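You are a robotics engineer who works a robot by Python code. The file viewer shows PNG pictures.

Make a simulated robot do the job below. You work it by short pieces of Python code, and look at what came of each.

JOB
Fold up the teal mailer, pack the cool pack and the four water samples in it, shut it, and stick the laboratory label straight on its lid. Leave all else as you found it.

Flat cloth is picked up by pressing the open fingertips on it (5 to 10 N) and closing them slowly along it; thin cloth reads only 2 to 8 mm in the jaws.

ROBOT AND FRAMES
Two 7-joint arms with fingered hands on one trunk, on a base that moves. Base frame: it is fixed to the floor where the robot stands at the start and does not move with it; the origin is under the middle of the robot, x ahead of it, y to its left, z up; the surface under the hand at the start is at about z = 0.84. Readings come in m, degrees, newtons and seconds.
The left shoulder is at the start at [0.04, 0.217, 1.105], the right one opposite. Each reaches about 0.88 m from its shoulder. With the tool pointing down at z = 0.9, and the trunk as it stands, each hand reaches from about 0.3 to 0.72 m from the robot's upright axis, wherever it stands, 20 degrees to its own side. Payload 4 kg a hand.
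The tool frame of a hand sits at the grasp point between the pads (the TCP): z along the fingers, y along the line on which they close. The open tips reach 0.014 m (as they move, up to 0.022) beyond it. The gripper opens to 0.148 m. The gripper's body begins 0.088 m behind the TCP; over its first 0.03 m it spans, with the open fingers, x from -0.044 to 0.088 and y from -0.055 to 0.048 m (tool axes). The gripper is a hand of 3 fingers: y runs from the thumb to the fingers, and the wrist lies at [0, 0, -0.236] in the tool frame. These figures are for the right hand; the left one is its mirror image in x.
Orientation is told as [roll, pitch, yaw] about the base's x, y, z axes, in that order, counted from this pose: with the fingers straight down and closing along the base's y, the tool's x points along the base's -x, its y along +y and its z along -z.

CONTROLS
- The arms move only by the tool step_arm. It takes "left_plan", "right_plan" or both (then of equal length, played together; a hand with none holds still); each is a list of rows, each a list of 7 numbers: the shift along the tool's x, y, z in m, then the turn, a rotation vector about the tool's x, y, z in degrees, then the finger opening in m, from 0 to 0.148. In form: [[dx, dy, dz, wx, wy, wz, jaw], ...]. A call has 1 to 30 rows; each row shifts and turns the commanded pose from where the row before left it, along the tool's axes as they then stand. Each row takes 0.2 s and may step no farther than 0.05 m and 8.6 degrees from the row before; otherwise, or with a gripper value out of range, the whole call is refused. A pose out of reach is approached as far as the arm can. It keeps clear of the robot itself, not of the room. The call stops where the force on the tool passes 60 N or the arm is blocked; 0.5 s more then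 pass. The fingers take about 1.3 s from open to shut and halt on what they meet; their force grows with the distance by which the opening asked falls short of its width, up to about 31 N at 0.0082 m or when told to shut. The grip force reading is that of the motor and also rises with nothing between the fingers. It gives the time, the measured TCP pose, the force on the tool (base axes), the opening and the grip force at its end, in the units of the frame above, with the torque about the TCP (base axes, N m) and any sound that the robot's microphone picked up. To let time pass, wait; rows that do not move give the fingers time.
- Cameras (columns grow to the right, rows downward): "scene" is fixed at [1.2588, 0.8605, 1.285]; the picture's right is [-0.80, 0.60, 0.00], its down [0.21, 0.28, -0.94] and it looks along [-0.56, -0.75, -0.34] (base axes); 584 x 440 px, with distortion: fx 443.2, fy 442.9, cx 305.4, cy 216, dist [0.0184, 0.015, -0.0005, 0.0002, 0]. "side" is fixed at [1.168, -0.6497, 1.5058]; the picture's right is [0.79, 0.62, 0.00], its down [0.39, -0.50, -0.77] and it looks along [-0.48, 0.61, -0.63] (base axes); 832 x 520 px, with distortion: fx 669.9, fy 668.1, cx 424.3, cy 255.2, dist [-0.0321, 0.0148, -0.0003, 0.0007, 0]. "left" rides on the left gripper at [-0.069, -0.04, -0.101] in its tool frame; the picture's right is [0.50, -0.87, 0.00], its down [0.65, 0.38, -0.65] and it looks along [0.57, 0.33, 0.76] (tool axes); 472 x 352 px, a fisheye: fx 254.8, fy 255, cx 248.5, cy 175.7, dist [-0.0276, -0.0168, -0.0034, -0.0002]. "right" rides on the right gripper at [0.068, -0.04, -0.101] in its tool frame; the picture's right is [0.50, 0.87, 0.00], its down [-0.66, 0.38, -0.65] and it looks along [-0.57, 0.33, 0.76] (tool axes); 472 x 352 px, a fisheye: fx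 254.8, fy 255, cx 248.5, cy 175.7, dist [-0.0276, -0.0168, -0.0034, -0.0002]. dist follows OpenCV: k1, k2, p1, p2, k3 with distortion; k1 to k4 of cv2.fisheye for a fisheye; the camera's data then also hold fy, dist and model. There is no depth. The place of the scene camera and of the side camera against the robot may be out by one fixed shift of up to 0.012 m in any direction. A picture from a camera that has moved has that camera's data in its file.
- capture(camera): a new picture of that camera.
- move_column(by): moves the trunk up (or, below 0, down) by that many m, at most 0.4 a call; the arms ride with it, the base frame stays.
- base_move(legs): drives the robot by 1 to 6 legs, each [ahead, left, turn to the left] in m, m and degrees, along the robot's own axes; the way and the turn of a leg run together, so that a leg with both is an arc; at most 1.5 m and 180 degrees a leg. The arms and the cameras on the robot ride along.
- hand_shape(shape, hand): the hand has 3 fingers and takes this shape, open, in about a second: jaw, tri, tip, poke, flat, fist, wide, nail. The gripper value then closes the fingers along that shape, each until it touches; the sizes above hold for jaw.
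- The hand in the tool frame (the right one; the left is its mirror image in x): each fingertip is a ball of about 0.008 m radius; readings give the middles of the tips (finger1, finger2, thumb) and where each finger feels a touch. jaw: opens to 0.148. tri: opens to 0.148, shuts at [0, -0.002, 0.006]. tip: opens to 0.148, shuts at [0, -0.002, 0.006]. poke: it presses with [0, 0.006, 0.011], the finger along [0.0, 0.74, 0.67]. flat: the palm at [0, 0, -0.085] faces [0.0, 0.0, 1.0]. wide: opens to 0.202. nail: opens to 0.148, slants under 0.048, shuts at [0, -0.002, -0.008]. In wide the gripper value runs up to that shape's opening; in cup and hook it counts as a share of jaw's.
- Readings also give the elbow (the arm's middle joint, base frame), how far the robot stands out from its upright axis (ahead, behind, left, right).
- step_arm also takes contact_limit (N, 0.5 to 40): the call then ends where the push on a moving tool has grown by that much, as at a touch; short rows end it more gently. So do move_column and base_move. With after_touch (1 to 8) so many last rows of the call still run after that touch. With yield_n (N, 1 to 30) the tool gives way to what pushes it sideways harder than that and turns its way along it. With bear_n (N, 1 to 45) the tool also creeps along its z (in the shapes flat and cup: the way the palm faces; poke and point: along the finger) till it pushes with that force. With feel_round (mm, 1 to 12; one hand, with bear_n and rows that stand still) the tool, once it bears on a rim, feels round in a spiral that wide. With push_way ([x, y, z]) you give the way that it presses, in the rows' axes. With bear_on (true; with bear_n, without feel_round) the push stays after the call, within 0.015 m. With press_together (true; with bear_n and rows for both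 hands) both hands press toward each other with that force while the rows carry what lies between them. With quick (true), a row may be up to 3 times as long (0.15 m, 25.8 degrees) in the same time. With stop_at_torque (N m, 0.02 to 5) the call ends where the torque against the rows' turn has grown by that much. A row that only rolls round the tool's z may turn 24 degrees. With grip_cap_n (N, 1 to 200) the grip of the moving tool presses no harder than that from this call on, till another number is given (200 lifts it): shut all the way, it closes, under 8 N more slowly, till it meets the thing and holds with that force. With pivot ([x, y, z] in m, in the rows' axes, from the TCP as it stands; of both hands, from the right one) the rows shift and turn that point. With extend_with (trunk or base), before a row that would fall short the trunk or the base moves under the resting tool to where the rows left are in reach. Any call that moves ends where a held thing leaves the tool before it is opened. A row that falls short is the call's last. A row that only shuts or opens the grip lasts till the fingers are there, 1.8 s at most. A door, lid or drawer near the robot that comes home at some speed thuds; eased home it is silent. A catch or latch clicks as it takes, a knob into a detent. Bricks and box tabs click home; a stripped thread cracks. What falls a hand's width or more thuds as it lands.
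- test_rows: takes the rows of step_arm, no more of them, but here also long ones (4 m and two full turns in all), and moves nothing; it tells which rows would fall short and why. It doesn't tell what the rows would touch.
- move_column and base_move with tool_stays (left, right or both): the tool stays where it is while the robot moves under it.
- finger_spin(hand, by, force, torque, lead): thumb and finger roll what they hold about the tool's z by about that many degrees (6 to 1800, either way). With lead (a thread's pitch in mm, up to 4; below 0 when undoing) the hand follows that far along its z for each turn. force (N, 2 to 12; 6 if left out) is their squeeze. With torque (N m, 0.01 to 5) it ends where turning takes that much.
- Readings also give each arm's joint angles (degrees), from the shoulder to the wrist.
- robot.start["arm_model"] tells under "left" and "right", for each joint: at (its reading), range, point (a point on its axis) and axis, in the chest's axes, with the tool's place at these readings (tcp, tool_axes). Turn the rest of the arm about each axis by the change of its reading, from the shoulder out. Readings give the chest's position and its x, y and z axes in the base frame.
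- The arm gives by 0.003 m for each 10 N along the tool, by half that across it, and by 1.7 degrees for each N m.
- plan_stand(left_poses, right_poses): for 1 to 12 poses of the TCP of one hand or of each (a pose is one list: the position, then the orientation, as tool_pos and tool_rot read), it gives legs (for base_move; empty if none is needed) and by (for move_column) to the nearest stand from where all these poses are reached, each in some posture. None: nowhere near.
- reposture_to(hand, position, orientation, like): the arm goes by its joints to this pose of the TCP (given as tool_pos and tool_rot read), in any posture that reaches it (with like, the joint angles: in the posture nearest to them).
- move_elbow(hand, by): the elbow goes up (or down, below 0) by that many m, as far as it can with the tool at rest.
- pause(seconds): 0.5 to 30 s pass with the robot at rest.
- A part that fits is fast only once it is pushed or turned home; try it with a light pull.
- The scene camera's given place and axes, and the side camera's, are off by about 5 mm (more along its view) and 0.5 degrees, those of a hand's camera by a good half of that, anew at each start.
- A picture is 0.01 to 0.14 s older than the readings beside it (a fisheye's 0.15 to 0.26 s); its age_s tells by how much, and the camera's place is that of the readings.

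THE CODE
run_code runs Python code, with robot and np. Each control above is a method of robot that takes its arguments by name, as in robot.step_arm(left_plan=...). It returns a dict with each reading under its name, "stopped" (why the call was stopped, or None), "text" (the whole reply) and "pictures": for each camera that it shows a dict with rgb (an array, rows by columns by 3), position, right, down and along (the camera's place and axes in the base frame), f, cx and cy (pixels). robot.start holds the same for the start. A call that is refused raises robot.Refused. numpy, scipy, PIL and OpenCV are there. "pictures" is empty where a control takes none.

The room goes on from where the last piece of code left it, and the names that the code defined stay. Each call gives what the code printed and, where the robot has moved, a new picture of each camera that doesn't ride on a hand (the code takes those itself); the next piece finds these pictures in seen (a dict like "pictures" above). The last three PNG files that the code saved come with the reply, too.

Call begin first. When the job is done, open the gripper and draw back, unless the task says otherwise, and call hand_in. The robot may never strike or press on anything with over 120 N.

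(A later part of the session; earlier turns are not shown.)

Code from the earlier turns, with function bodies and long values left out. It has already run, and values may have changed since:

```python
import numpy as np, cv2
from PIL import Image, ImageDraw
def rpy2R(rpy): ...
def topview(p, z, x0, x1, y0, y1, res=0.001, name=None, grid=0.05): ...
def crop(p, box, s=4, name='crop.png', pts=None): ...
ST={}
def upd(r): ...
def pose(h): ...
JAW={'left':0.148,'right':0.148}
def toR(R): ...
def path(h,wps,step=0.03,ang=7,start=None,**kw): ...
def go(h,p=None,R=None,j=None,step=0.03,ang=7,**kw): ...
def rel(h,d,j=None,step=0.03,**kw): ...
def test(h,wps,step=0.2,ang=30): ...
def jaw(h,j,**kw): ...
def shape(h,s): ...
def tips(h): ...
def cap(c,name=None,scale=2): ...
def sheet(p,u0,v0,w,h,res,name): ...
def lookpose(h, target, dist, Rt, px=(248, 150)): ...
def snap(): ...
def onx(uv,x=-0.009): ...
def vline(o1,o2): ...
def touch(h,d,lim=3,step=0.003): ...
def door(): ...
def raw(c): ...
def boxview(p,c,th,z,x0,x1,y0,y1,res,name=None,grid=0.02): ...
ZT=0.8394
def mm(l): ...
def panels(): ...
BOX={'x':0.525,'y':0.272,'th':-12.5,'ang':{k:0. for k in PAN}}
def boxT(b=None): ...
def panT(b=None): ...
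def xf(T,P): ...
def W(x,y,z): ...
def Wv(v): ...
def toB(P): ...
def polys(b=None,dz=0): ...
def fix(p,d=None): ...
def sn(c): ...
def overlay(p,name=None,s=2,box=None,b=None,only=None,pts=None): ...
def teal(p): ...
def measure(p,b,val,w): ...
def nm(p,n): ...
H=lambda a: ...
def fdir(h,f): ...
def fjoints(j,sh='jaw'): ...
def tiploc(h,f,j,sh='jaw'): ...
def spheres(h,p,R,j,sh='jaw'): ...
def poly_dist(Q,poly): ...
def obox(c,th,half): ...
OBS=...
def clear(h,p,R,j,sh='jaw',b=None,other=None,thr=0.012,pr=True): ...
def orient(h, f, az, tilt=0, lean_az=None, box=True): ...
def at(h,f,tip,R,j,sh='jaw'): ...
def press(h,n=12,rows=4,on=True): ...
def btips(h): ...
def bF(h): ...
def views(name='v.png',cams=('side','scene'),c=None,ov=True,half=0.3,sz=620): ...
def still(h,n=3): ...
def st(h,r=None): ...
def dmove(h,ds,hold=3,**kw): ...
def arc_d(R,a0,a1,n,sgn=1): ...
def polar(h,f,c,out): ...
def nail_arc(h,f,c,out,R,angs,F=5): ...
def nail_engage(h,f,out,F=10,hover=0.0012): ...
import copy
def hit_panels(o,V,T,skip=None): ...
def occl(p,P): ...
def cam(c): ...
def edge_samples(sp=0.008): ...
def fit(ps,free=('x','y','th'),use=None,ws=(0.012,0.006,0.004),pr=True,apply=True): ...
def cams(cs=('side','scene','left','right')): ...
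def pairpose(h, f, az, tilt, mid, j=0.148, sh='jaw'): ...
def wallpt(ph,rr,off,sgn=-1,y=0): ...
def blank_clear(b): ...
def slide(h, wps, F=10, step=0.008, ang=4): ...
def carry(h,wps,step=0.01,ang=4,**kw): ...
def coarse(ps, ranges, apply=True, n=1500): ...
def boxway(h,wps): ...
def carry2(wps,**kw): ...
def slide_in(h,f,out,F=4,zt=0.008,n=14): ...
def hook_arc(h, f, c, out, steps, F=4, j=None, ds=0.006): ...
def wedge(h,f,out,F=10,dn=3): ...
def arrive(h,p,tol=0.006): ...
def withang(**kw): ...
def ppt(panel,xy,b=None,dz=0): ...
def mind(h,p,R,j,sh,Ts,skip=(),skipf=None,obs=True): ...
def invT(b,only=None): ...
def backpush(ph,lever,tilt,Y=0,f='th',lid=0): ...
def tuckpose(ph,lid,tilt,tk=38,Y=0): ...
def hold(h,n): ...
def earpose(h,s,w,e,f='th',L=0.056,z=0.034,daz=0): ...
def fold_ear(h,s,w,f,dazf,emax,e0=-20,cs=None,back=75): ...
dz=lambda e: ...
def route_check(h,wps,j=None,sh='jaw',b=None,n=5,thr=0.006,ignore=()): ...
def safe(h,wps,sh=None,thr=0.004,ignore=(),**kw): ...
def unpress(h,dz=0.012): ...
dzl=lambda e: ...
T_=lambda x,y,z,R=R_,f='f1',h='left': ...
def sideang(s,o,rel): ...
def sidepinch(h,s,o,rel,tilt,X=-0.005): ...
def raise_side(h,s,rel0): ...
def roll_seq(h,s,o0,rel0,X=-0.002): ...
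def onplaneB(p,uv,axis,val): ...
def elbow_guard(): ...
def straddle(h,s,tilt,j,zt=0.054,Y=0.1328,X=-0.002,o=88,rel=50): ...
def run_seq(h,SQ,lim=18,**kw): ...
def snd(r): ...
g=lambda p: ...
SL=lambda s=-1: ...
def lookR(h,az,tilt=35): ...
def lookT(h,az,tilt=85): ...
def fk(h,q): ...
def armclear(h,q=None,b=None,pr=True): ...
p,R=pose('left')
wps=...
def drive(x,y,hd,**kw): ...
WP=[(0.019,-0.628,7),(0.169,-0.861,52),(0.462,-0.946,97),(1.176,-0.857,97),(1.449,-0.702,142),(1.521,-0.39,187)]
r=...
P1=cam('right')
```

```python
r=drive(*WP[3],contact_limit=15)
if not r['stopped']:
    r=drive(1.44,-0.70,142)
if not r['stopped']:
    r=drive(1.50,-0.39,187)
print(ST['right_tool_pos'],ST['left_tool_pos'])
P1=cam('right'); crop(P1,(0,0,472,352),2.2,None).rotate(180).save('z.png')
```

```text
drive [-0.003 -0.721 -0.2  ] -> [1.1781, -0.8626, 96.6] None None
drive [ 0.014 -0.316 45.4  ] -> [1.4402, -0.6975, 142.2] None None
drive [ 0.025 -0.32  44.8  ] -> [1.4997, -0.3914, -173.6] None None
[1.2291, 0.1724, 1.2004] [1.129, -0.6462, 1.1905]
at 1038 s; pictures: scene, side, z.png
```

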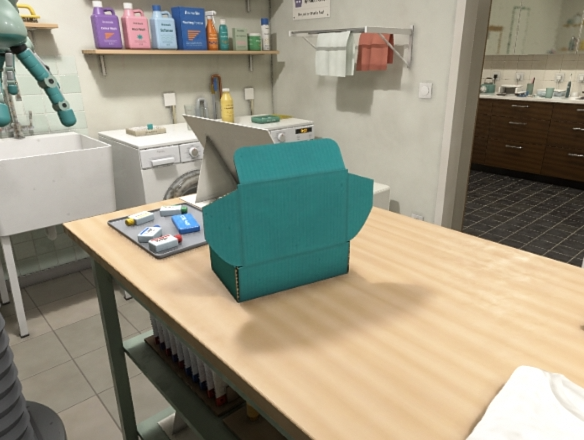

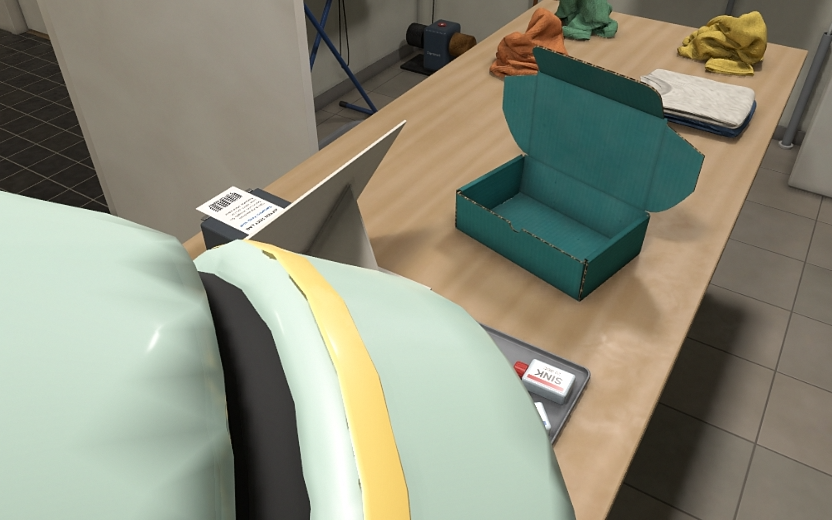

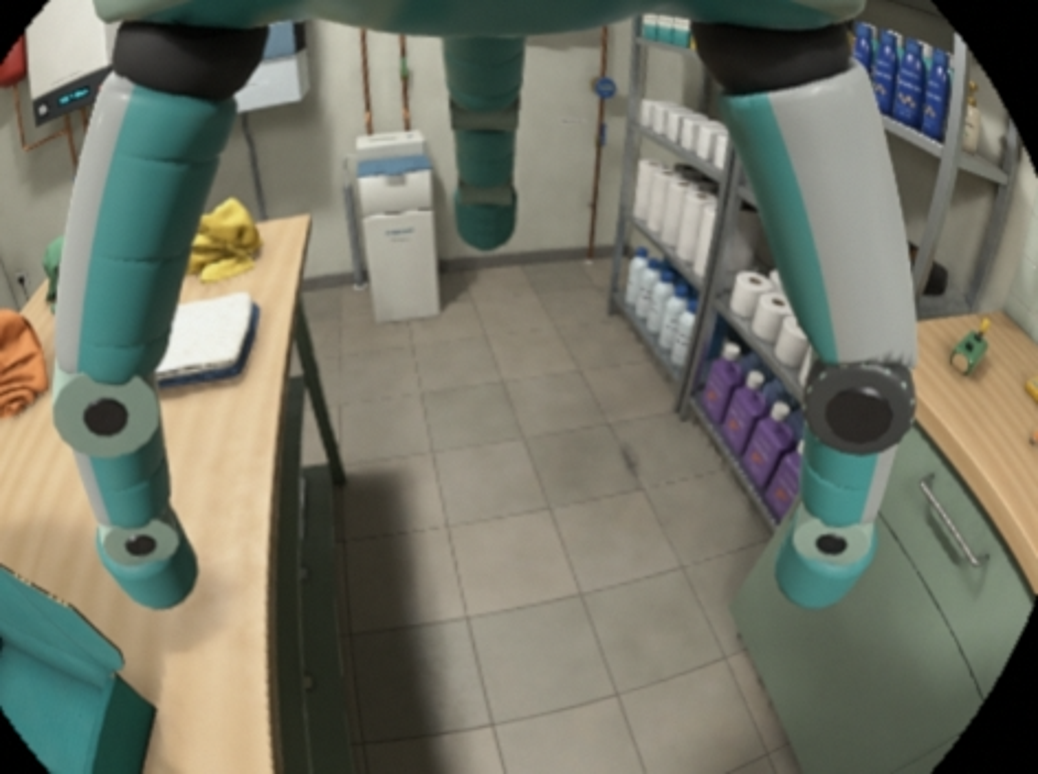

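```python
r=drive(1.43,0.05,187)
if not r['stopped']: r=drive(1.365,0.09,187)
print(ST['right_tool_pos'],ST['left_tool_pos'],ST['left_tool_rot'],ST['left_elbow'])
PS=cam('side'); PL=cam('left')
topview(PS,ZT+0.028,0.72,1.08,-0.44,-0.02,0.0004,'t.png',grid=0.02); crop(PL,(0,0,472,352),2,'z.png');
```

```text
drive [ 0.018 -0.447  0.6  ] -> [1.4291, 0.0593, -172.5] None None
drive [ 0.06  -0.039 -0.5  ] -> [1.3618, 0.0875, -173.1] None None
[1.0928, 0.6491, 1.1997] [0.991, -0.1702, 1.1915] [-0.5, -0.2, -80.8] [1.1422, -0.4079, 1.4169]
at 1044 s; pictures: scene, side, t.png, z.png
```

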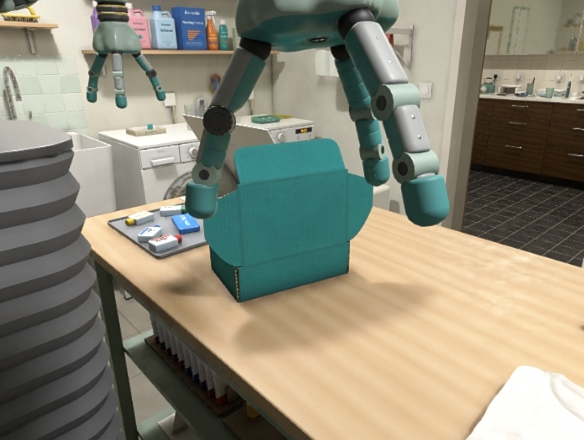

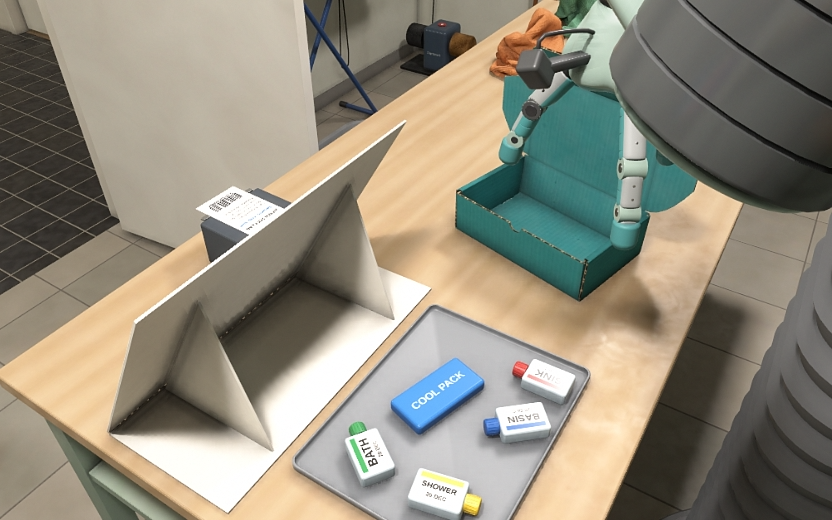

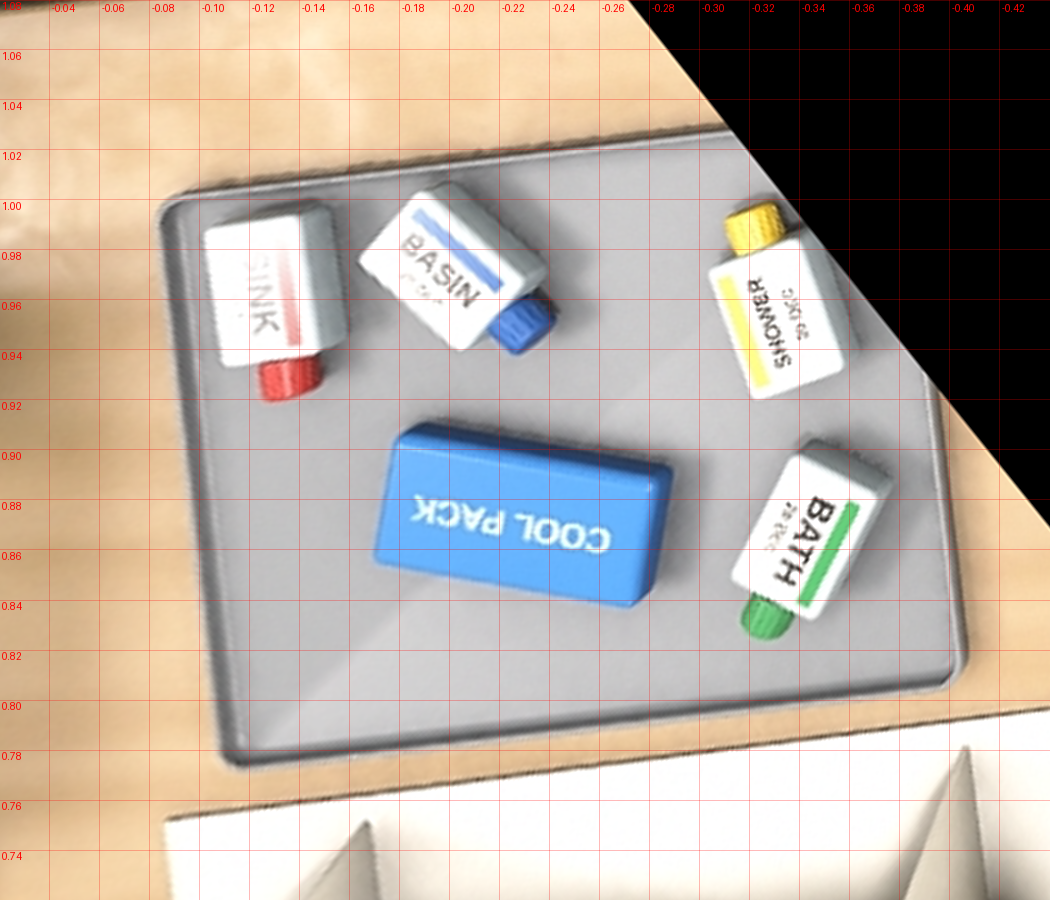

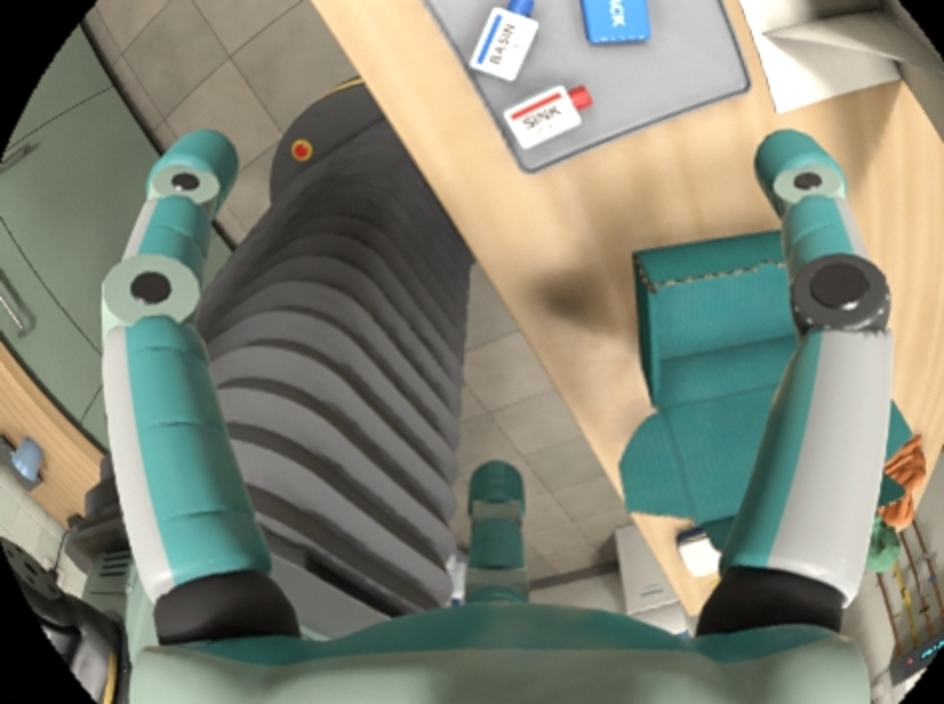

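```python
r=upd(robot.move_column(by=-0.16)); print(r['stopped'],ST['chest position'],ST['left_tool_pos'],ST['right_tool_pos'])
r=go('right',pose('right')[0]+[0.03,-0.08,0.0],[0,0,20]); print(ST['right_joint angles'])
r=go('left',[0.97,-0.27,1.0],[0,0,-60]); print(ST['left_joint angles'],ST['left_elbow'])
PL1=cam('left')
r=go('left',[0.93,-0.38,1.0],[0,0,-60]); PL2=cam('left')
overlay(PL1,'z.png',2)
a=topview(PL1,ZT+0.025,0.78,1.04,-0.42,-0.06,0.0005,None,grid=0.02); b_=topview(PL2,ZT+0.025,0.78,1.04,-0.42,-0.06,0.0005,None,grid=0.02)
out=Image.new('RGB',(a.width*2,a.height)); out.paste(a,(0,0)); out.paste(b_,(a.width,0)); out.save('t.png')
b0=copy.deepcopy(BOX); fit([PL1],('x','y','th'),apply=False); fit([cam('side'),cam('scene')],('x','y','th'),apply=False);
```

```text
None [1.3613, 0.0863, 1.1349] [0.9913, -0.1681, 1.0308] [1.091, 0.6485, 1.0399]
right pos [1.1192, 0.5675, 1.0377] rot [0.1, -0.2, 20.3] F [0.5, -0.2, -0.3] w 0.1479 g 0.1
[63.3, 118.4, -45.1, 126.0, -110.4, 123.2, -131.6]
left pos [0.9703, -0.2715, 0.9998] rot [-0.1, 0.1, -59.8] F [0.5, 0.2, 0.8] w 0.1477 g 0.1
[116.7, 57.9, -105.8, 112.1, -110.7, 111.0, 39.6] [1.1907, -0.4489, 1.2209]
left pos [0.9293, -0.3809, 1.0002] rot [0.4, 0.3, -60.4] F [-0.4, -0.3, -0.5] w 0.1477 g 0.2
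fit {'x': (0.7986, 0.0003), 'y': (0.1375, 0.0004), 'th': (82.8, 0.4)} n [56] med 0.11
fit {'x': (0.8043, 0.0002), 'y': (0.1434, 0.0002), 'th': (82.7, 0.2)} n [157, 102] med 0.49
at 1051 s; pictures: scene, side, z.png, t.png
```

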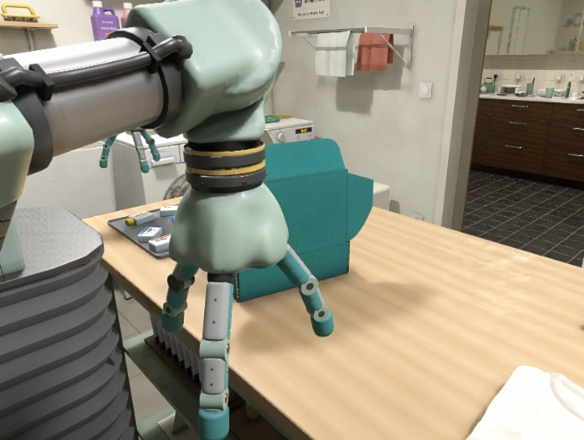

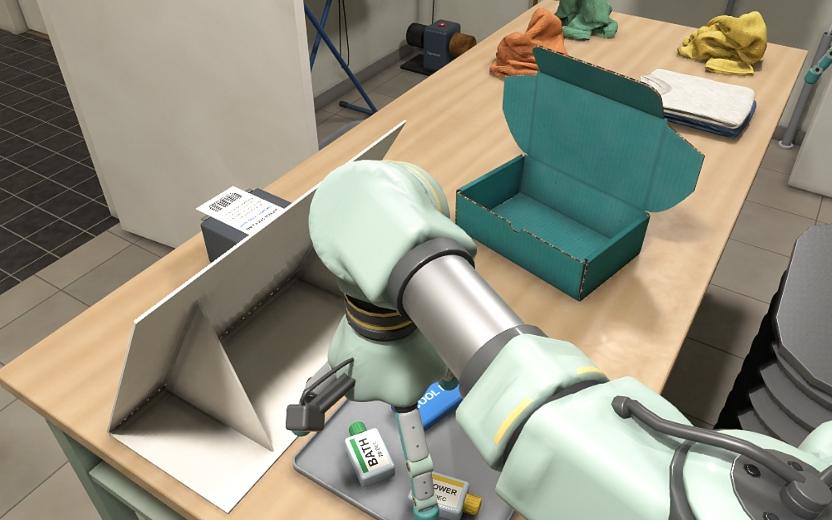

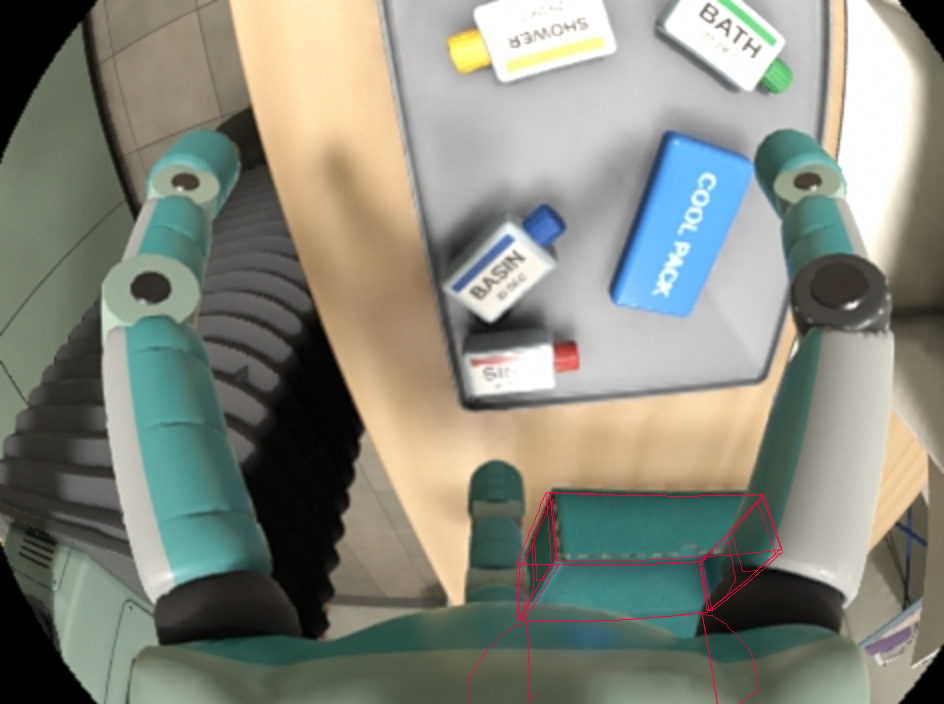

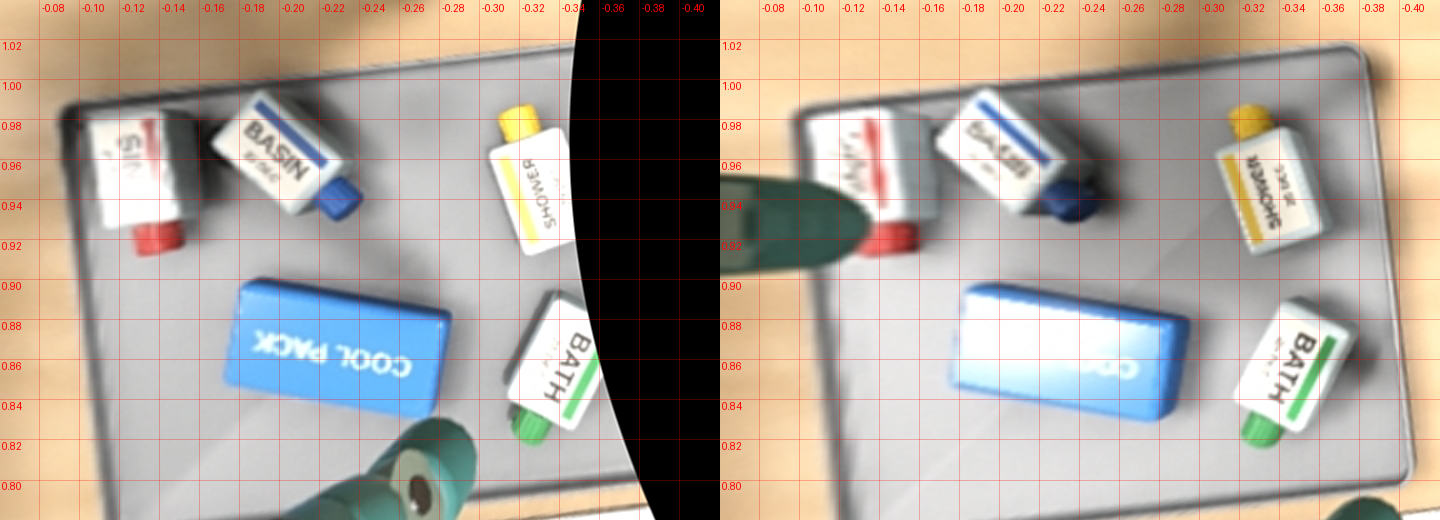

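```python
IT={'pack':dict(c=[0.865,-0.2295],az=261,L=0.106,w=0.053,t=0.017,cap=0),
    'shower':dict(c=[0.9445,-0.334],az=19.5,L=0.055,w=0.038,t=0.021,cap=0.016),
    'bath':dict(c=[0.8575,-0.346],az=149.7,L=0.055,w=0.038,t=0.021,cap=0.016),
    'basin':dict(c=[0.964,-0.199],az=229.5,L=0.055,w=0.038,t=0.021,cap=0.016),
    'sink':dict(c=[0.9555,-0.126],az=187.5,L=0.055,w=0.038,t=0.021,cap=0.016)}
for v in IT.values(): v['z']=ZT+0.003
def uv_(a): return np.array([np.cos(np.radians(a)),np.sin(np.radians(a)),0])
def itobs():
    for k,v in IT.items():
        c=np.array([*v['c'],v['z']+v['t']/2]); OBS[k]=obox(c,v['az'],[v['L']/2,v['w']/2,v['t']/2])
        if v['cap']: OBS[k+'C']=obox(c+uv_(v['az'])*(v['L']+v['cap'])/2,v['az'],[v['cap']/2,0.01,0.01])
OBS.pop('tray',None); itobs()
def itpts(k):
    v=IT[k]; c=np.array([*v['c'],v['z']+v['t']]); a=uv_(v['az']); b=uv_(v['az']+90)
    return [c+a*i*v['L']/2+b*j*v['w']/2 for i in(-1,1) for j in(-1,1)]
def grasp(k,thaz):
    v=IT[k]; r_=(v['w']+0.016)/1.5; off=r_-0.008-v['w']/2
    return np.array([*v['c'],v['z']+0.0175])-uv_(thaz)*off, orient('left','th',thaz,box=False)
BOX['x']=0.7986; BOX['y']=0.1375
h='left'
safe(h,[([0.87,-0.12,1.02],[0,0,-70],0.148),([0.84,0.0,1.02],[0,0,-70],0.148)]); PB=cam('left'); fit([PB],('x','y','th')); overlay(PB,'a.png',2)
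p,R=grasp('pack',171)
safe(h,[([0.87,-0.12,1.02],[0,0,-85],0.148),(p+[0,0,0.07],R,0.11)])
PL=cam('left'); overlay(PL,'z.png',2.2,pts=sum([itpts(k) for k in IT],[])); clear(h,p,R,0.096);
```

```text
route 
fit {'x': (0.8027, 0.0002), 'y': (0.1425, 0.0001), 'th': (82.6, 0.1)} n [117] med 0.11
  route 
  clear table:6(f1d) pack:4(f1d)
at 1059 s; pictures: scene, side, a.png, z.png
```

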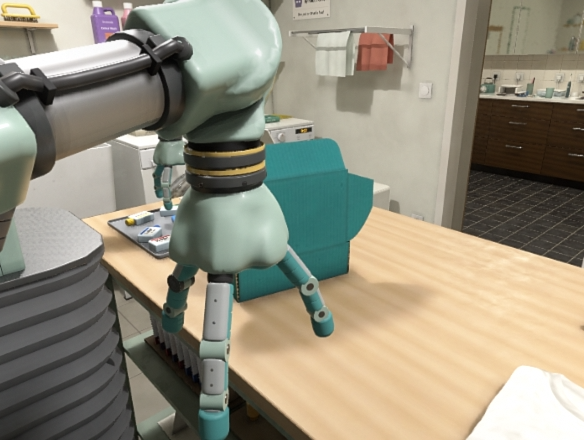

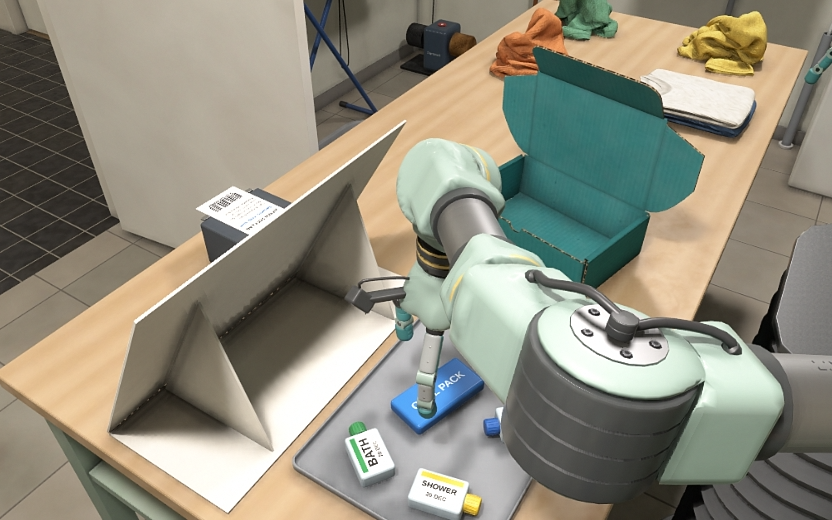

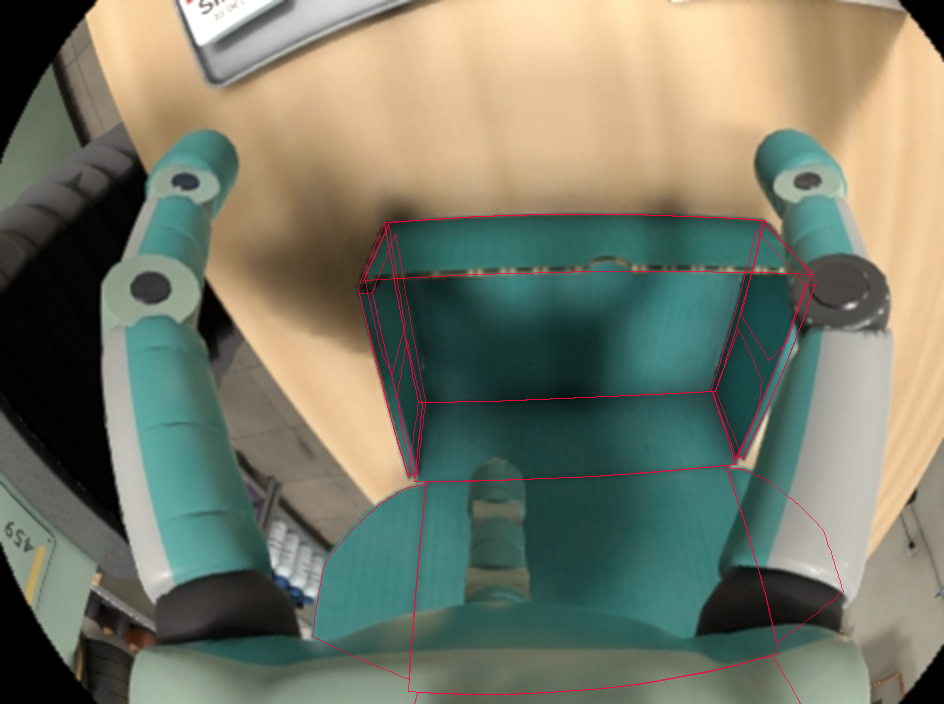

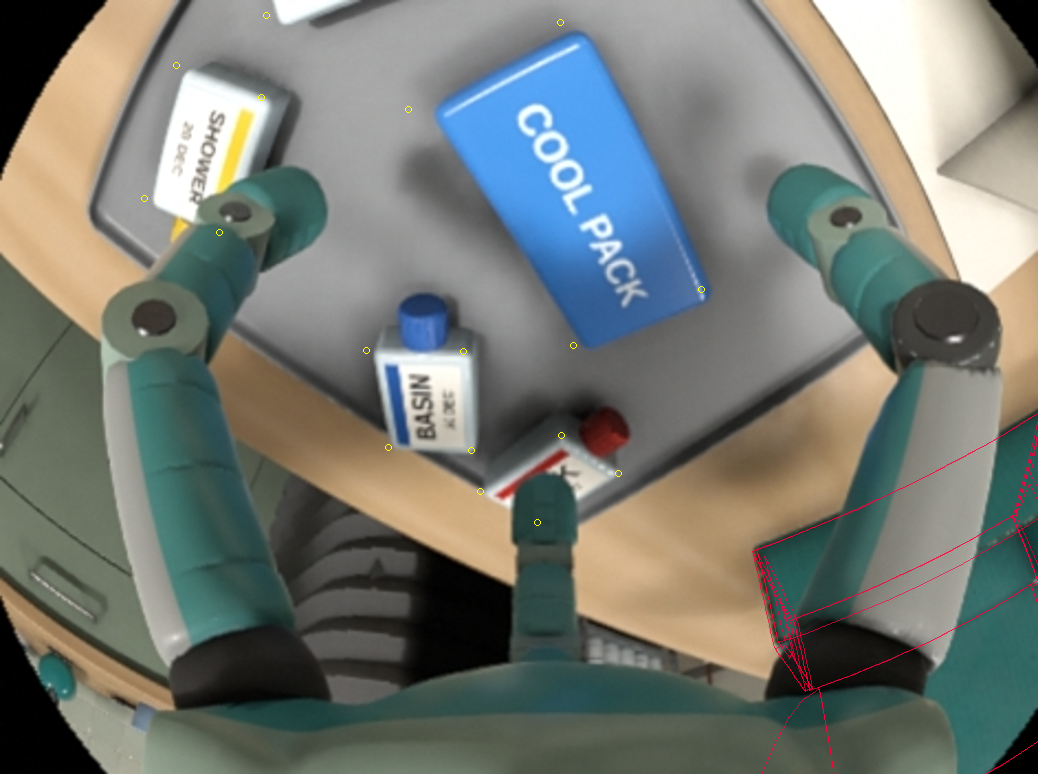

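```python
still(h,2); PL=cam('left')
def itview(p,name='t.png',x0=0.8,x1=1.02,y0=-0.38,y1=-0.08,res=0.0003,z=0.022,ks=None):
    im=topview(p,ZT+z,x0,x1,y0,y1,res,None,grid=0.02); d=ImageDraw.Draw(im)
    for k in (ks or IT):
        Q=itpts(k); Q=[Q[i] for i in(0,1,3,2,0)]; d.line([((y1-q[1])/res,(x1-q[0])/res) for q in Q],fill=(255,255,0),width=1)
    if name: im.save(name)
    return im
itview(PL);
```

```text
at 1059 s; pictures: scene, side, t.png
```

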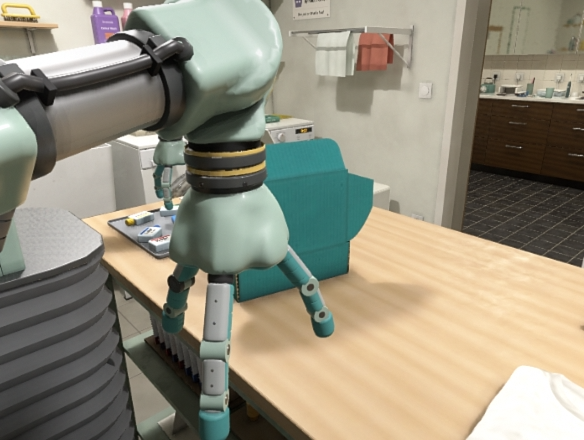

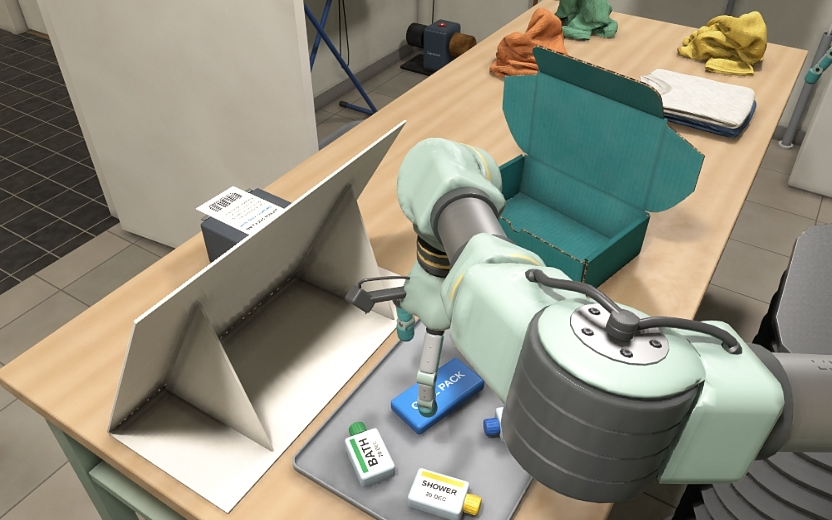

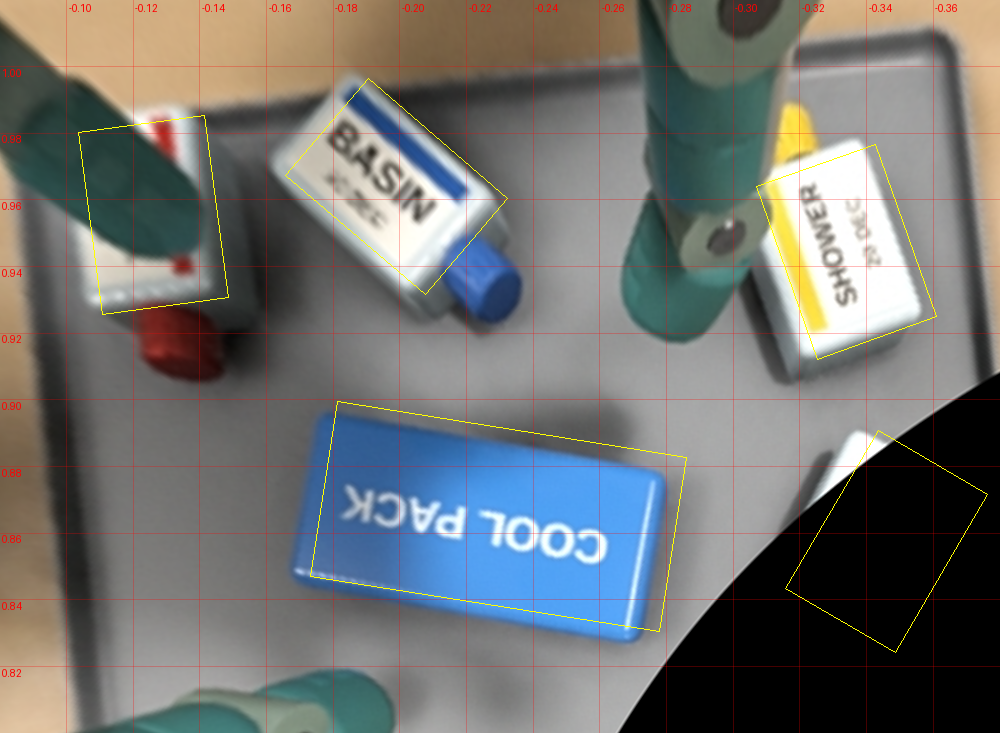

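```python
IT['pack']['c']=[0.862,-0.224]; IT['shower']['c']=[0.9455,-0.331]; IT['bath']['c']=[0.857,-0.341]; IT['basin']['c']=[0.9645,-0.196]; IT['sink']['c']=[0.957,-0.122]; itobs()
def loc(h):
    t=ST.get(h+'_touch'); p,R=pose(h)
    return 'z %.1f w %.4f g %.1f F %s tips %s touch %s'%((p[2]-ZT)*1000,ST[h+'_gripper_width'],ST[h+'_gripper_force'],ST[h+'_contact_force'],np.round(np.array(ST[h+'_fingertips'])*1000,1).tolist(),t)
def pick(k,thaz,jo,cap=10,dz=0.0):
    p,R=grasp(k,thaz); clear('left',p+[0,0,dz],R,jo)
    r=go('left',p+[0,0,0.025],R,jo,step=0.015,verbose=False); arrive('left',p+[0,0,0.025],0.002)
    r=go('left',p+[0,0,dz],R,jo,step=0.003,verbose=False,contact_limit=3); print('down',r['stopped'] and 'touched',loc('left'))
    if r['stopped']: rel('left',[0,0,0.0015],verbose=False)
    return r
def shut(cap=10):
    r=upd(robot.step_arm(left_plan=[[0,0,0,0,0,0,0.0]],grip_cap_n=cap)); JAW['left']=0; print('shut',loc('left')); return r
pick('pack',171,0.098,dz=-0.002)
shut(12)
r=rel('left',[0,0,0.03],step=0.008,verbose=False); r=still('left',3); print(loc('left'),r.get('left_mean force'))
views('v.png',('left','side'),c=pose('left')[0],half=0.15,ov=False,sz=700)
```

```text
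clear table:4(f1d) pack:5(f1d)
Traceback (most recent call last):
  File "code141", line 13, in <module>
    pick('pack',171,0.098,dz=-0.002)
    ~~~~^^^^^^^^^^^^^^^^^^^^^^^^^^^^
  File "code141", line 7, in pick
    r=go('left',p+[0,0,0.025],R,jo,step=0.015,verbose=False); arrive('left',p+[0,0,0.025],0.002)
                                                              ~~~~~~^^^^^^^^^^^^^^^^^^^^^^^^^^^^
  File "code43", line 4, in arrive
    if e>tol: raise RuntimeError('%s hand is %.3f m off its target'%(h,e))
              ^^^^^^^^^^^^^^^^^^^^^^^^^^^^^^^^^^^^^^^^^^^^^^^^^^^^^^^^^^^^
RuntimeError: left hand is 0.004 m off its target
at 1060 s; pictures: scene, side
```

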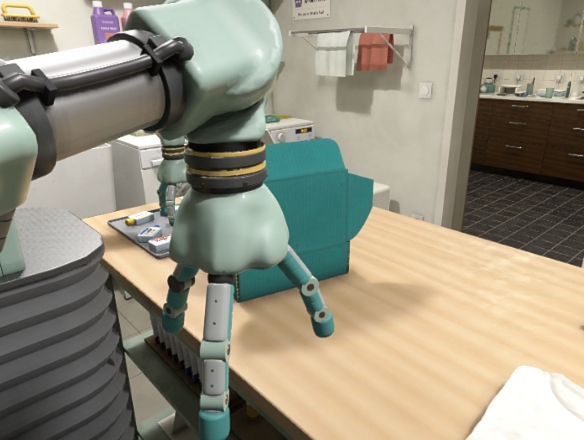

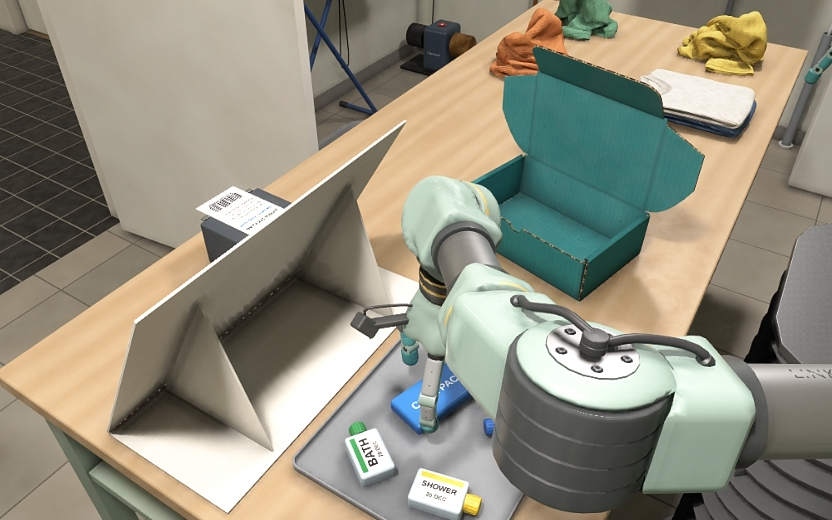

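```python
p,R=grasp('pack',171); print(pose('left')[0]-p,ST['left_tool_rot'],ST['left_elbow'])
def settle(h,p,R=None,j=None,tol=0.0022,n=3):
    for i in range(n):
        e=np.array(p)-pose(h)[0]
        if np.linalg.norm(e)<tol: break
        go(h,pose(h)[0]+e*(0.8 if np.linalg.norm(e)<0.006 else 1),R,j,step=0.01,verbose=False)
    return np.round((np.array(p)-pose(h)[0])*1000,1)
def pick(k,thaz,jo,cap=10,dz=0.0):
    p,R=grasp(k,thaz); clear('left',p+[0,0,dz],R,jo)
    if np.linalg.norm(pose('left')[0]-p-[0,0,0.025])>0.005 or abs(JAW['left']-jo)>0.002: r=go('left',p+[0,0,0.025],R,jo,step=0.015,verbose=False)
    print('err',settle('left',p+[0,0,0.025],R))
    r=rel('left',[0,0,p[2]+dz-pose('left')[0][2]],step=0.003,verbose=False,contact_limit=3); print('down',r['stopped'] and 'touched',loc('left'),np.round((pose('left')[0]-p)*1000,1))
    if r['stopped']: rel('left',[0,0,0.0015],verbose=False)
    return r
pick('pack',171,0.098,dz=-0.002)
shut(12)
r=rel('left',[0,0,0.03],step=0.008,verbose=False); r=still('left',3); print(loc('left'),r.get('left_mean force'))
views('v.png',('left','side'),c=pose('left')[0],half=0.15,ov=False,sz=700)
```

```text
[0.0003 0.0035 0.0258] [-0.1, 0.1, -98.8] [1.0936, -0.3936, 1.1743]
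  clear table:4(f1d) pack:5(f1d)
err [-0.6  0.8  0.8]
down None z 19.4 w 0.0975 g 0.1 F [-1.1, -1.0, 2.1] tips [[-49.2, 27.8, 5.2], [49.2, 28.2, 6.1], [0.2, -57.2, 5.9]] touch [[-0.0507, 0.0301, 0.0144], [0.0518, 0.0291, 0.0153], None] [ 0.8 -1.2 -1.1]
shut z 19.8 w 0.0751 g 11.7 F [0.7, 1.0, 2.0] tips [[-39.8, 23.2, 6.1], [37.4, 21.6, 5.5], [0.0, -46.3, 5.8]] touch [[-0.0403, 0.0195, 0.0111], [0.0382, 0.0177, 0.0106], [-0.0004, -0.0402, 0.0063]]
z 49.0 w 0.0644 g 12.3 F [-0.2, 0.1, -0.7] tips [[-24.0, 19.9, 3.6], [23.8, 19.8, 3.7], [0.3, -45.0, 6.4]] touch [[-0.0241, 0.0149, 0.0039], [0.0237, 0.014, 0.0043], [-0.0001, -0.0402, 0.0058]] [0.01, -0.19, -0.6]
at 1067 s; pictures: scene, side, v.png
```

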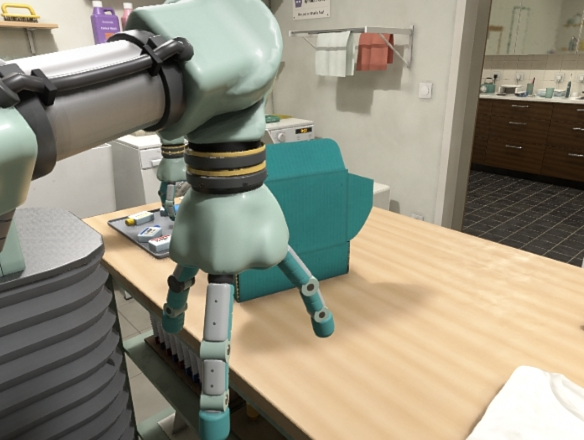

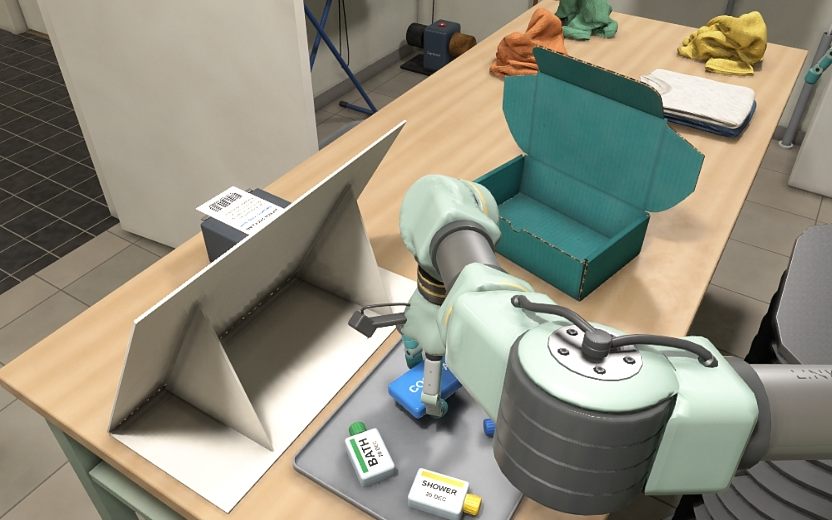

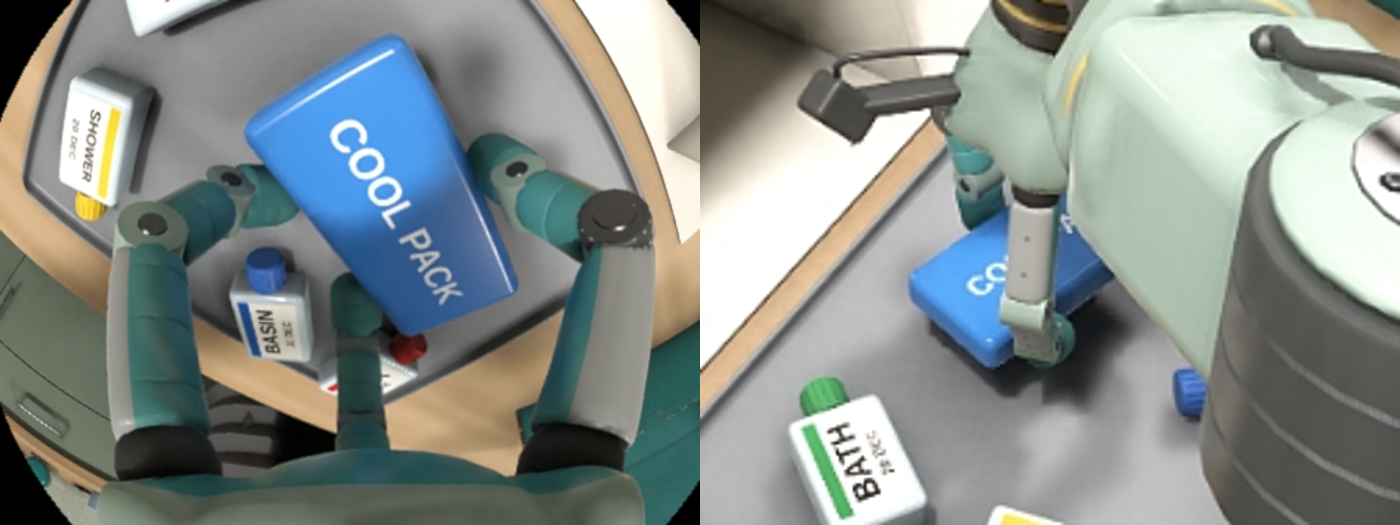

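```python
r=upd(robot.pause(seconds=1)); print(loc('left'))
OBS.pop('pack'); 
RB=orient('left','th',90,3,180)
def boxroute(X,Y,z,R=RB):
    return [(W(-0.16,Y,0.135),R),(W(-0.03,Y,0.13),R),(W(-0.012,Y,0.10),R),(W(X,Y,z+0.02),R)]
wps=[(pose('left')[0]+[0,0,0.08],None)]+boxroute(-0.004,-0.022,0.02)
for w in wps[1:]: clear('left',w[0],w[1],0.07)
clear('left',W(-0.004,-0.022,0.021),RB,0.088)
test('left',wps);
```

```text
z 48.9 w 0.0640 g 11.8 F [0.1, -0.2, -1.3] tips [[-24.0, 19.9, 3.6], [23.8, 19.8, 3.7], [0.3, -46.3, 6.1]] touch [[-0.0242, 0.0139, 0.0043], [0.024, 0.0144, 0.0041], [-0.0005, -0.0406, 0.0059]]
  clear 
  clear 
  clear 
  clear front:10(f1p) tuck:11(wrist)
  clear base:1(f1d) front:5(f1p) table:4(f1d)
left test: every row is in reach
left fingertips at the last pose, as now bent (base frame): [[0.839, 0.11, 0.874], [0.845, 0.157, 0.876], [0.777, 0.142, 0.873]]
at 1068 s; pictures: scene, side
```

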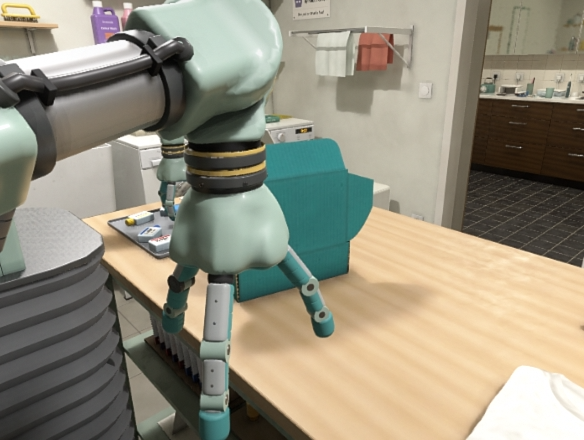

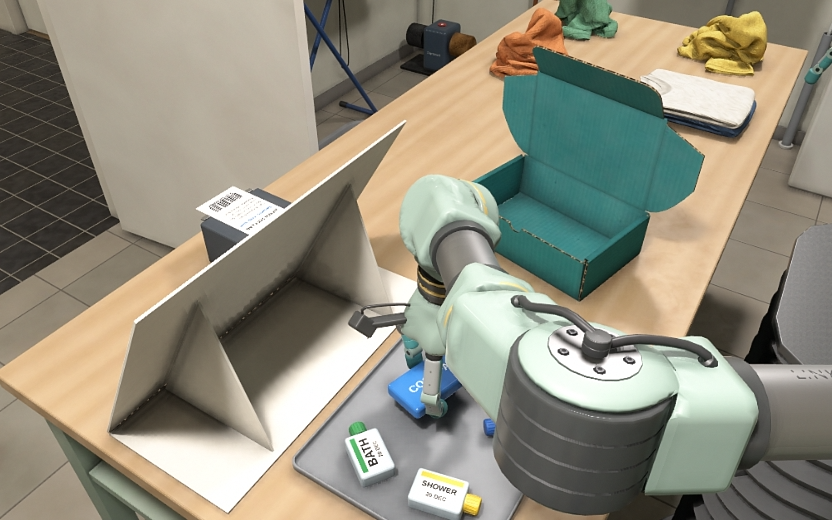

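```python
r=path('left',wps[:3],step=0.015,verbose=False); print(r['stopped'],loc('left')); armclear('left')
if not r['stopped']:
    r=path('left',wps[3:],step=0.006,verbose=False,contact_limit=4); st('left',r); armclear('left')
if not r['stopped']:
    print(settle('left',W(-0.002,-0.022,0.036),RB))
    r=rel('left',[0,0,-0.018],step=0.002,verbose=False,contact_limit=2.5); st('left',r); print(loc('left'))
views('v.png',('left','side'),half=0.2,sz=700)
```

```text
None z 128.4 w 0.0641 g 12.6 F [0.6, -0.5, -0.7] tips [[-24.0, 19.9, 3.6], [23.8, 19.8, 3.7], [0.3, -46.3, 6.1]] touch [[-0.0242, 0.014, 0.0037], [0.024, 0.0148, 0.004], [-0.0006, -0.0406, 0.0065]]
  arm left {'tuck': 71}
left tips [[-29.9, -44.8, 35.6], [18.6, -44.7, 39.0], [-5.5, 21.4, 34.0]] F [-0.1, 0.8, -1.6] touch [[-30.1, -38.8, 34.6], [17.9, -39.5, 36.8], [-6.1, 15.7, 34.6]]
  arm left {'lid': 63, 'tuck': 17}
[ 0.5 -0.6 -0.5]
left tips [[-24.0, -41.5, 15.2], [24.6, -41.3, 18.5], [0.4, 24.8, 13.8]] F [-0.6, 0.3, 1.0] touch [[-23.4, -35.6, 15.7], [24.0, -35.7, 17.4], [0.0, 19.9, 14.3]]
z 19.7 w 0.0641 g 12.1 F [-0.4, -0.6, 1.0] tips [[-24.0, 20.0, 3.2], [24.7, 19.8, 2.4], [0.3, -46.3, 6.1]] touch [[-0.0234, 0.0141, 0.0027], [0.0241, 0.0142, 0.0035], [0.0, -0.0414, 0.0056]]
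at 1082 s; pictures: scene, side, v.png
```

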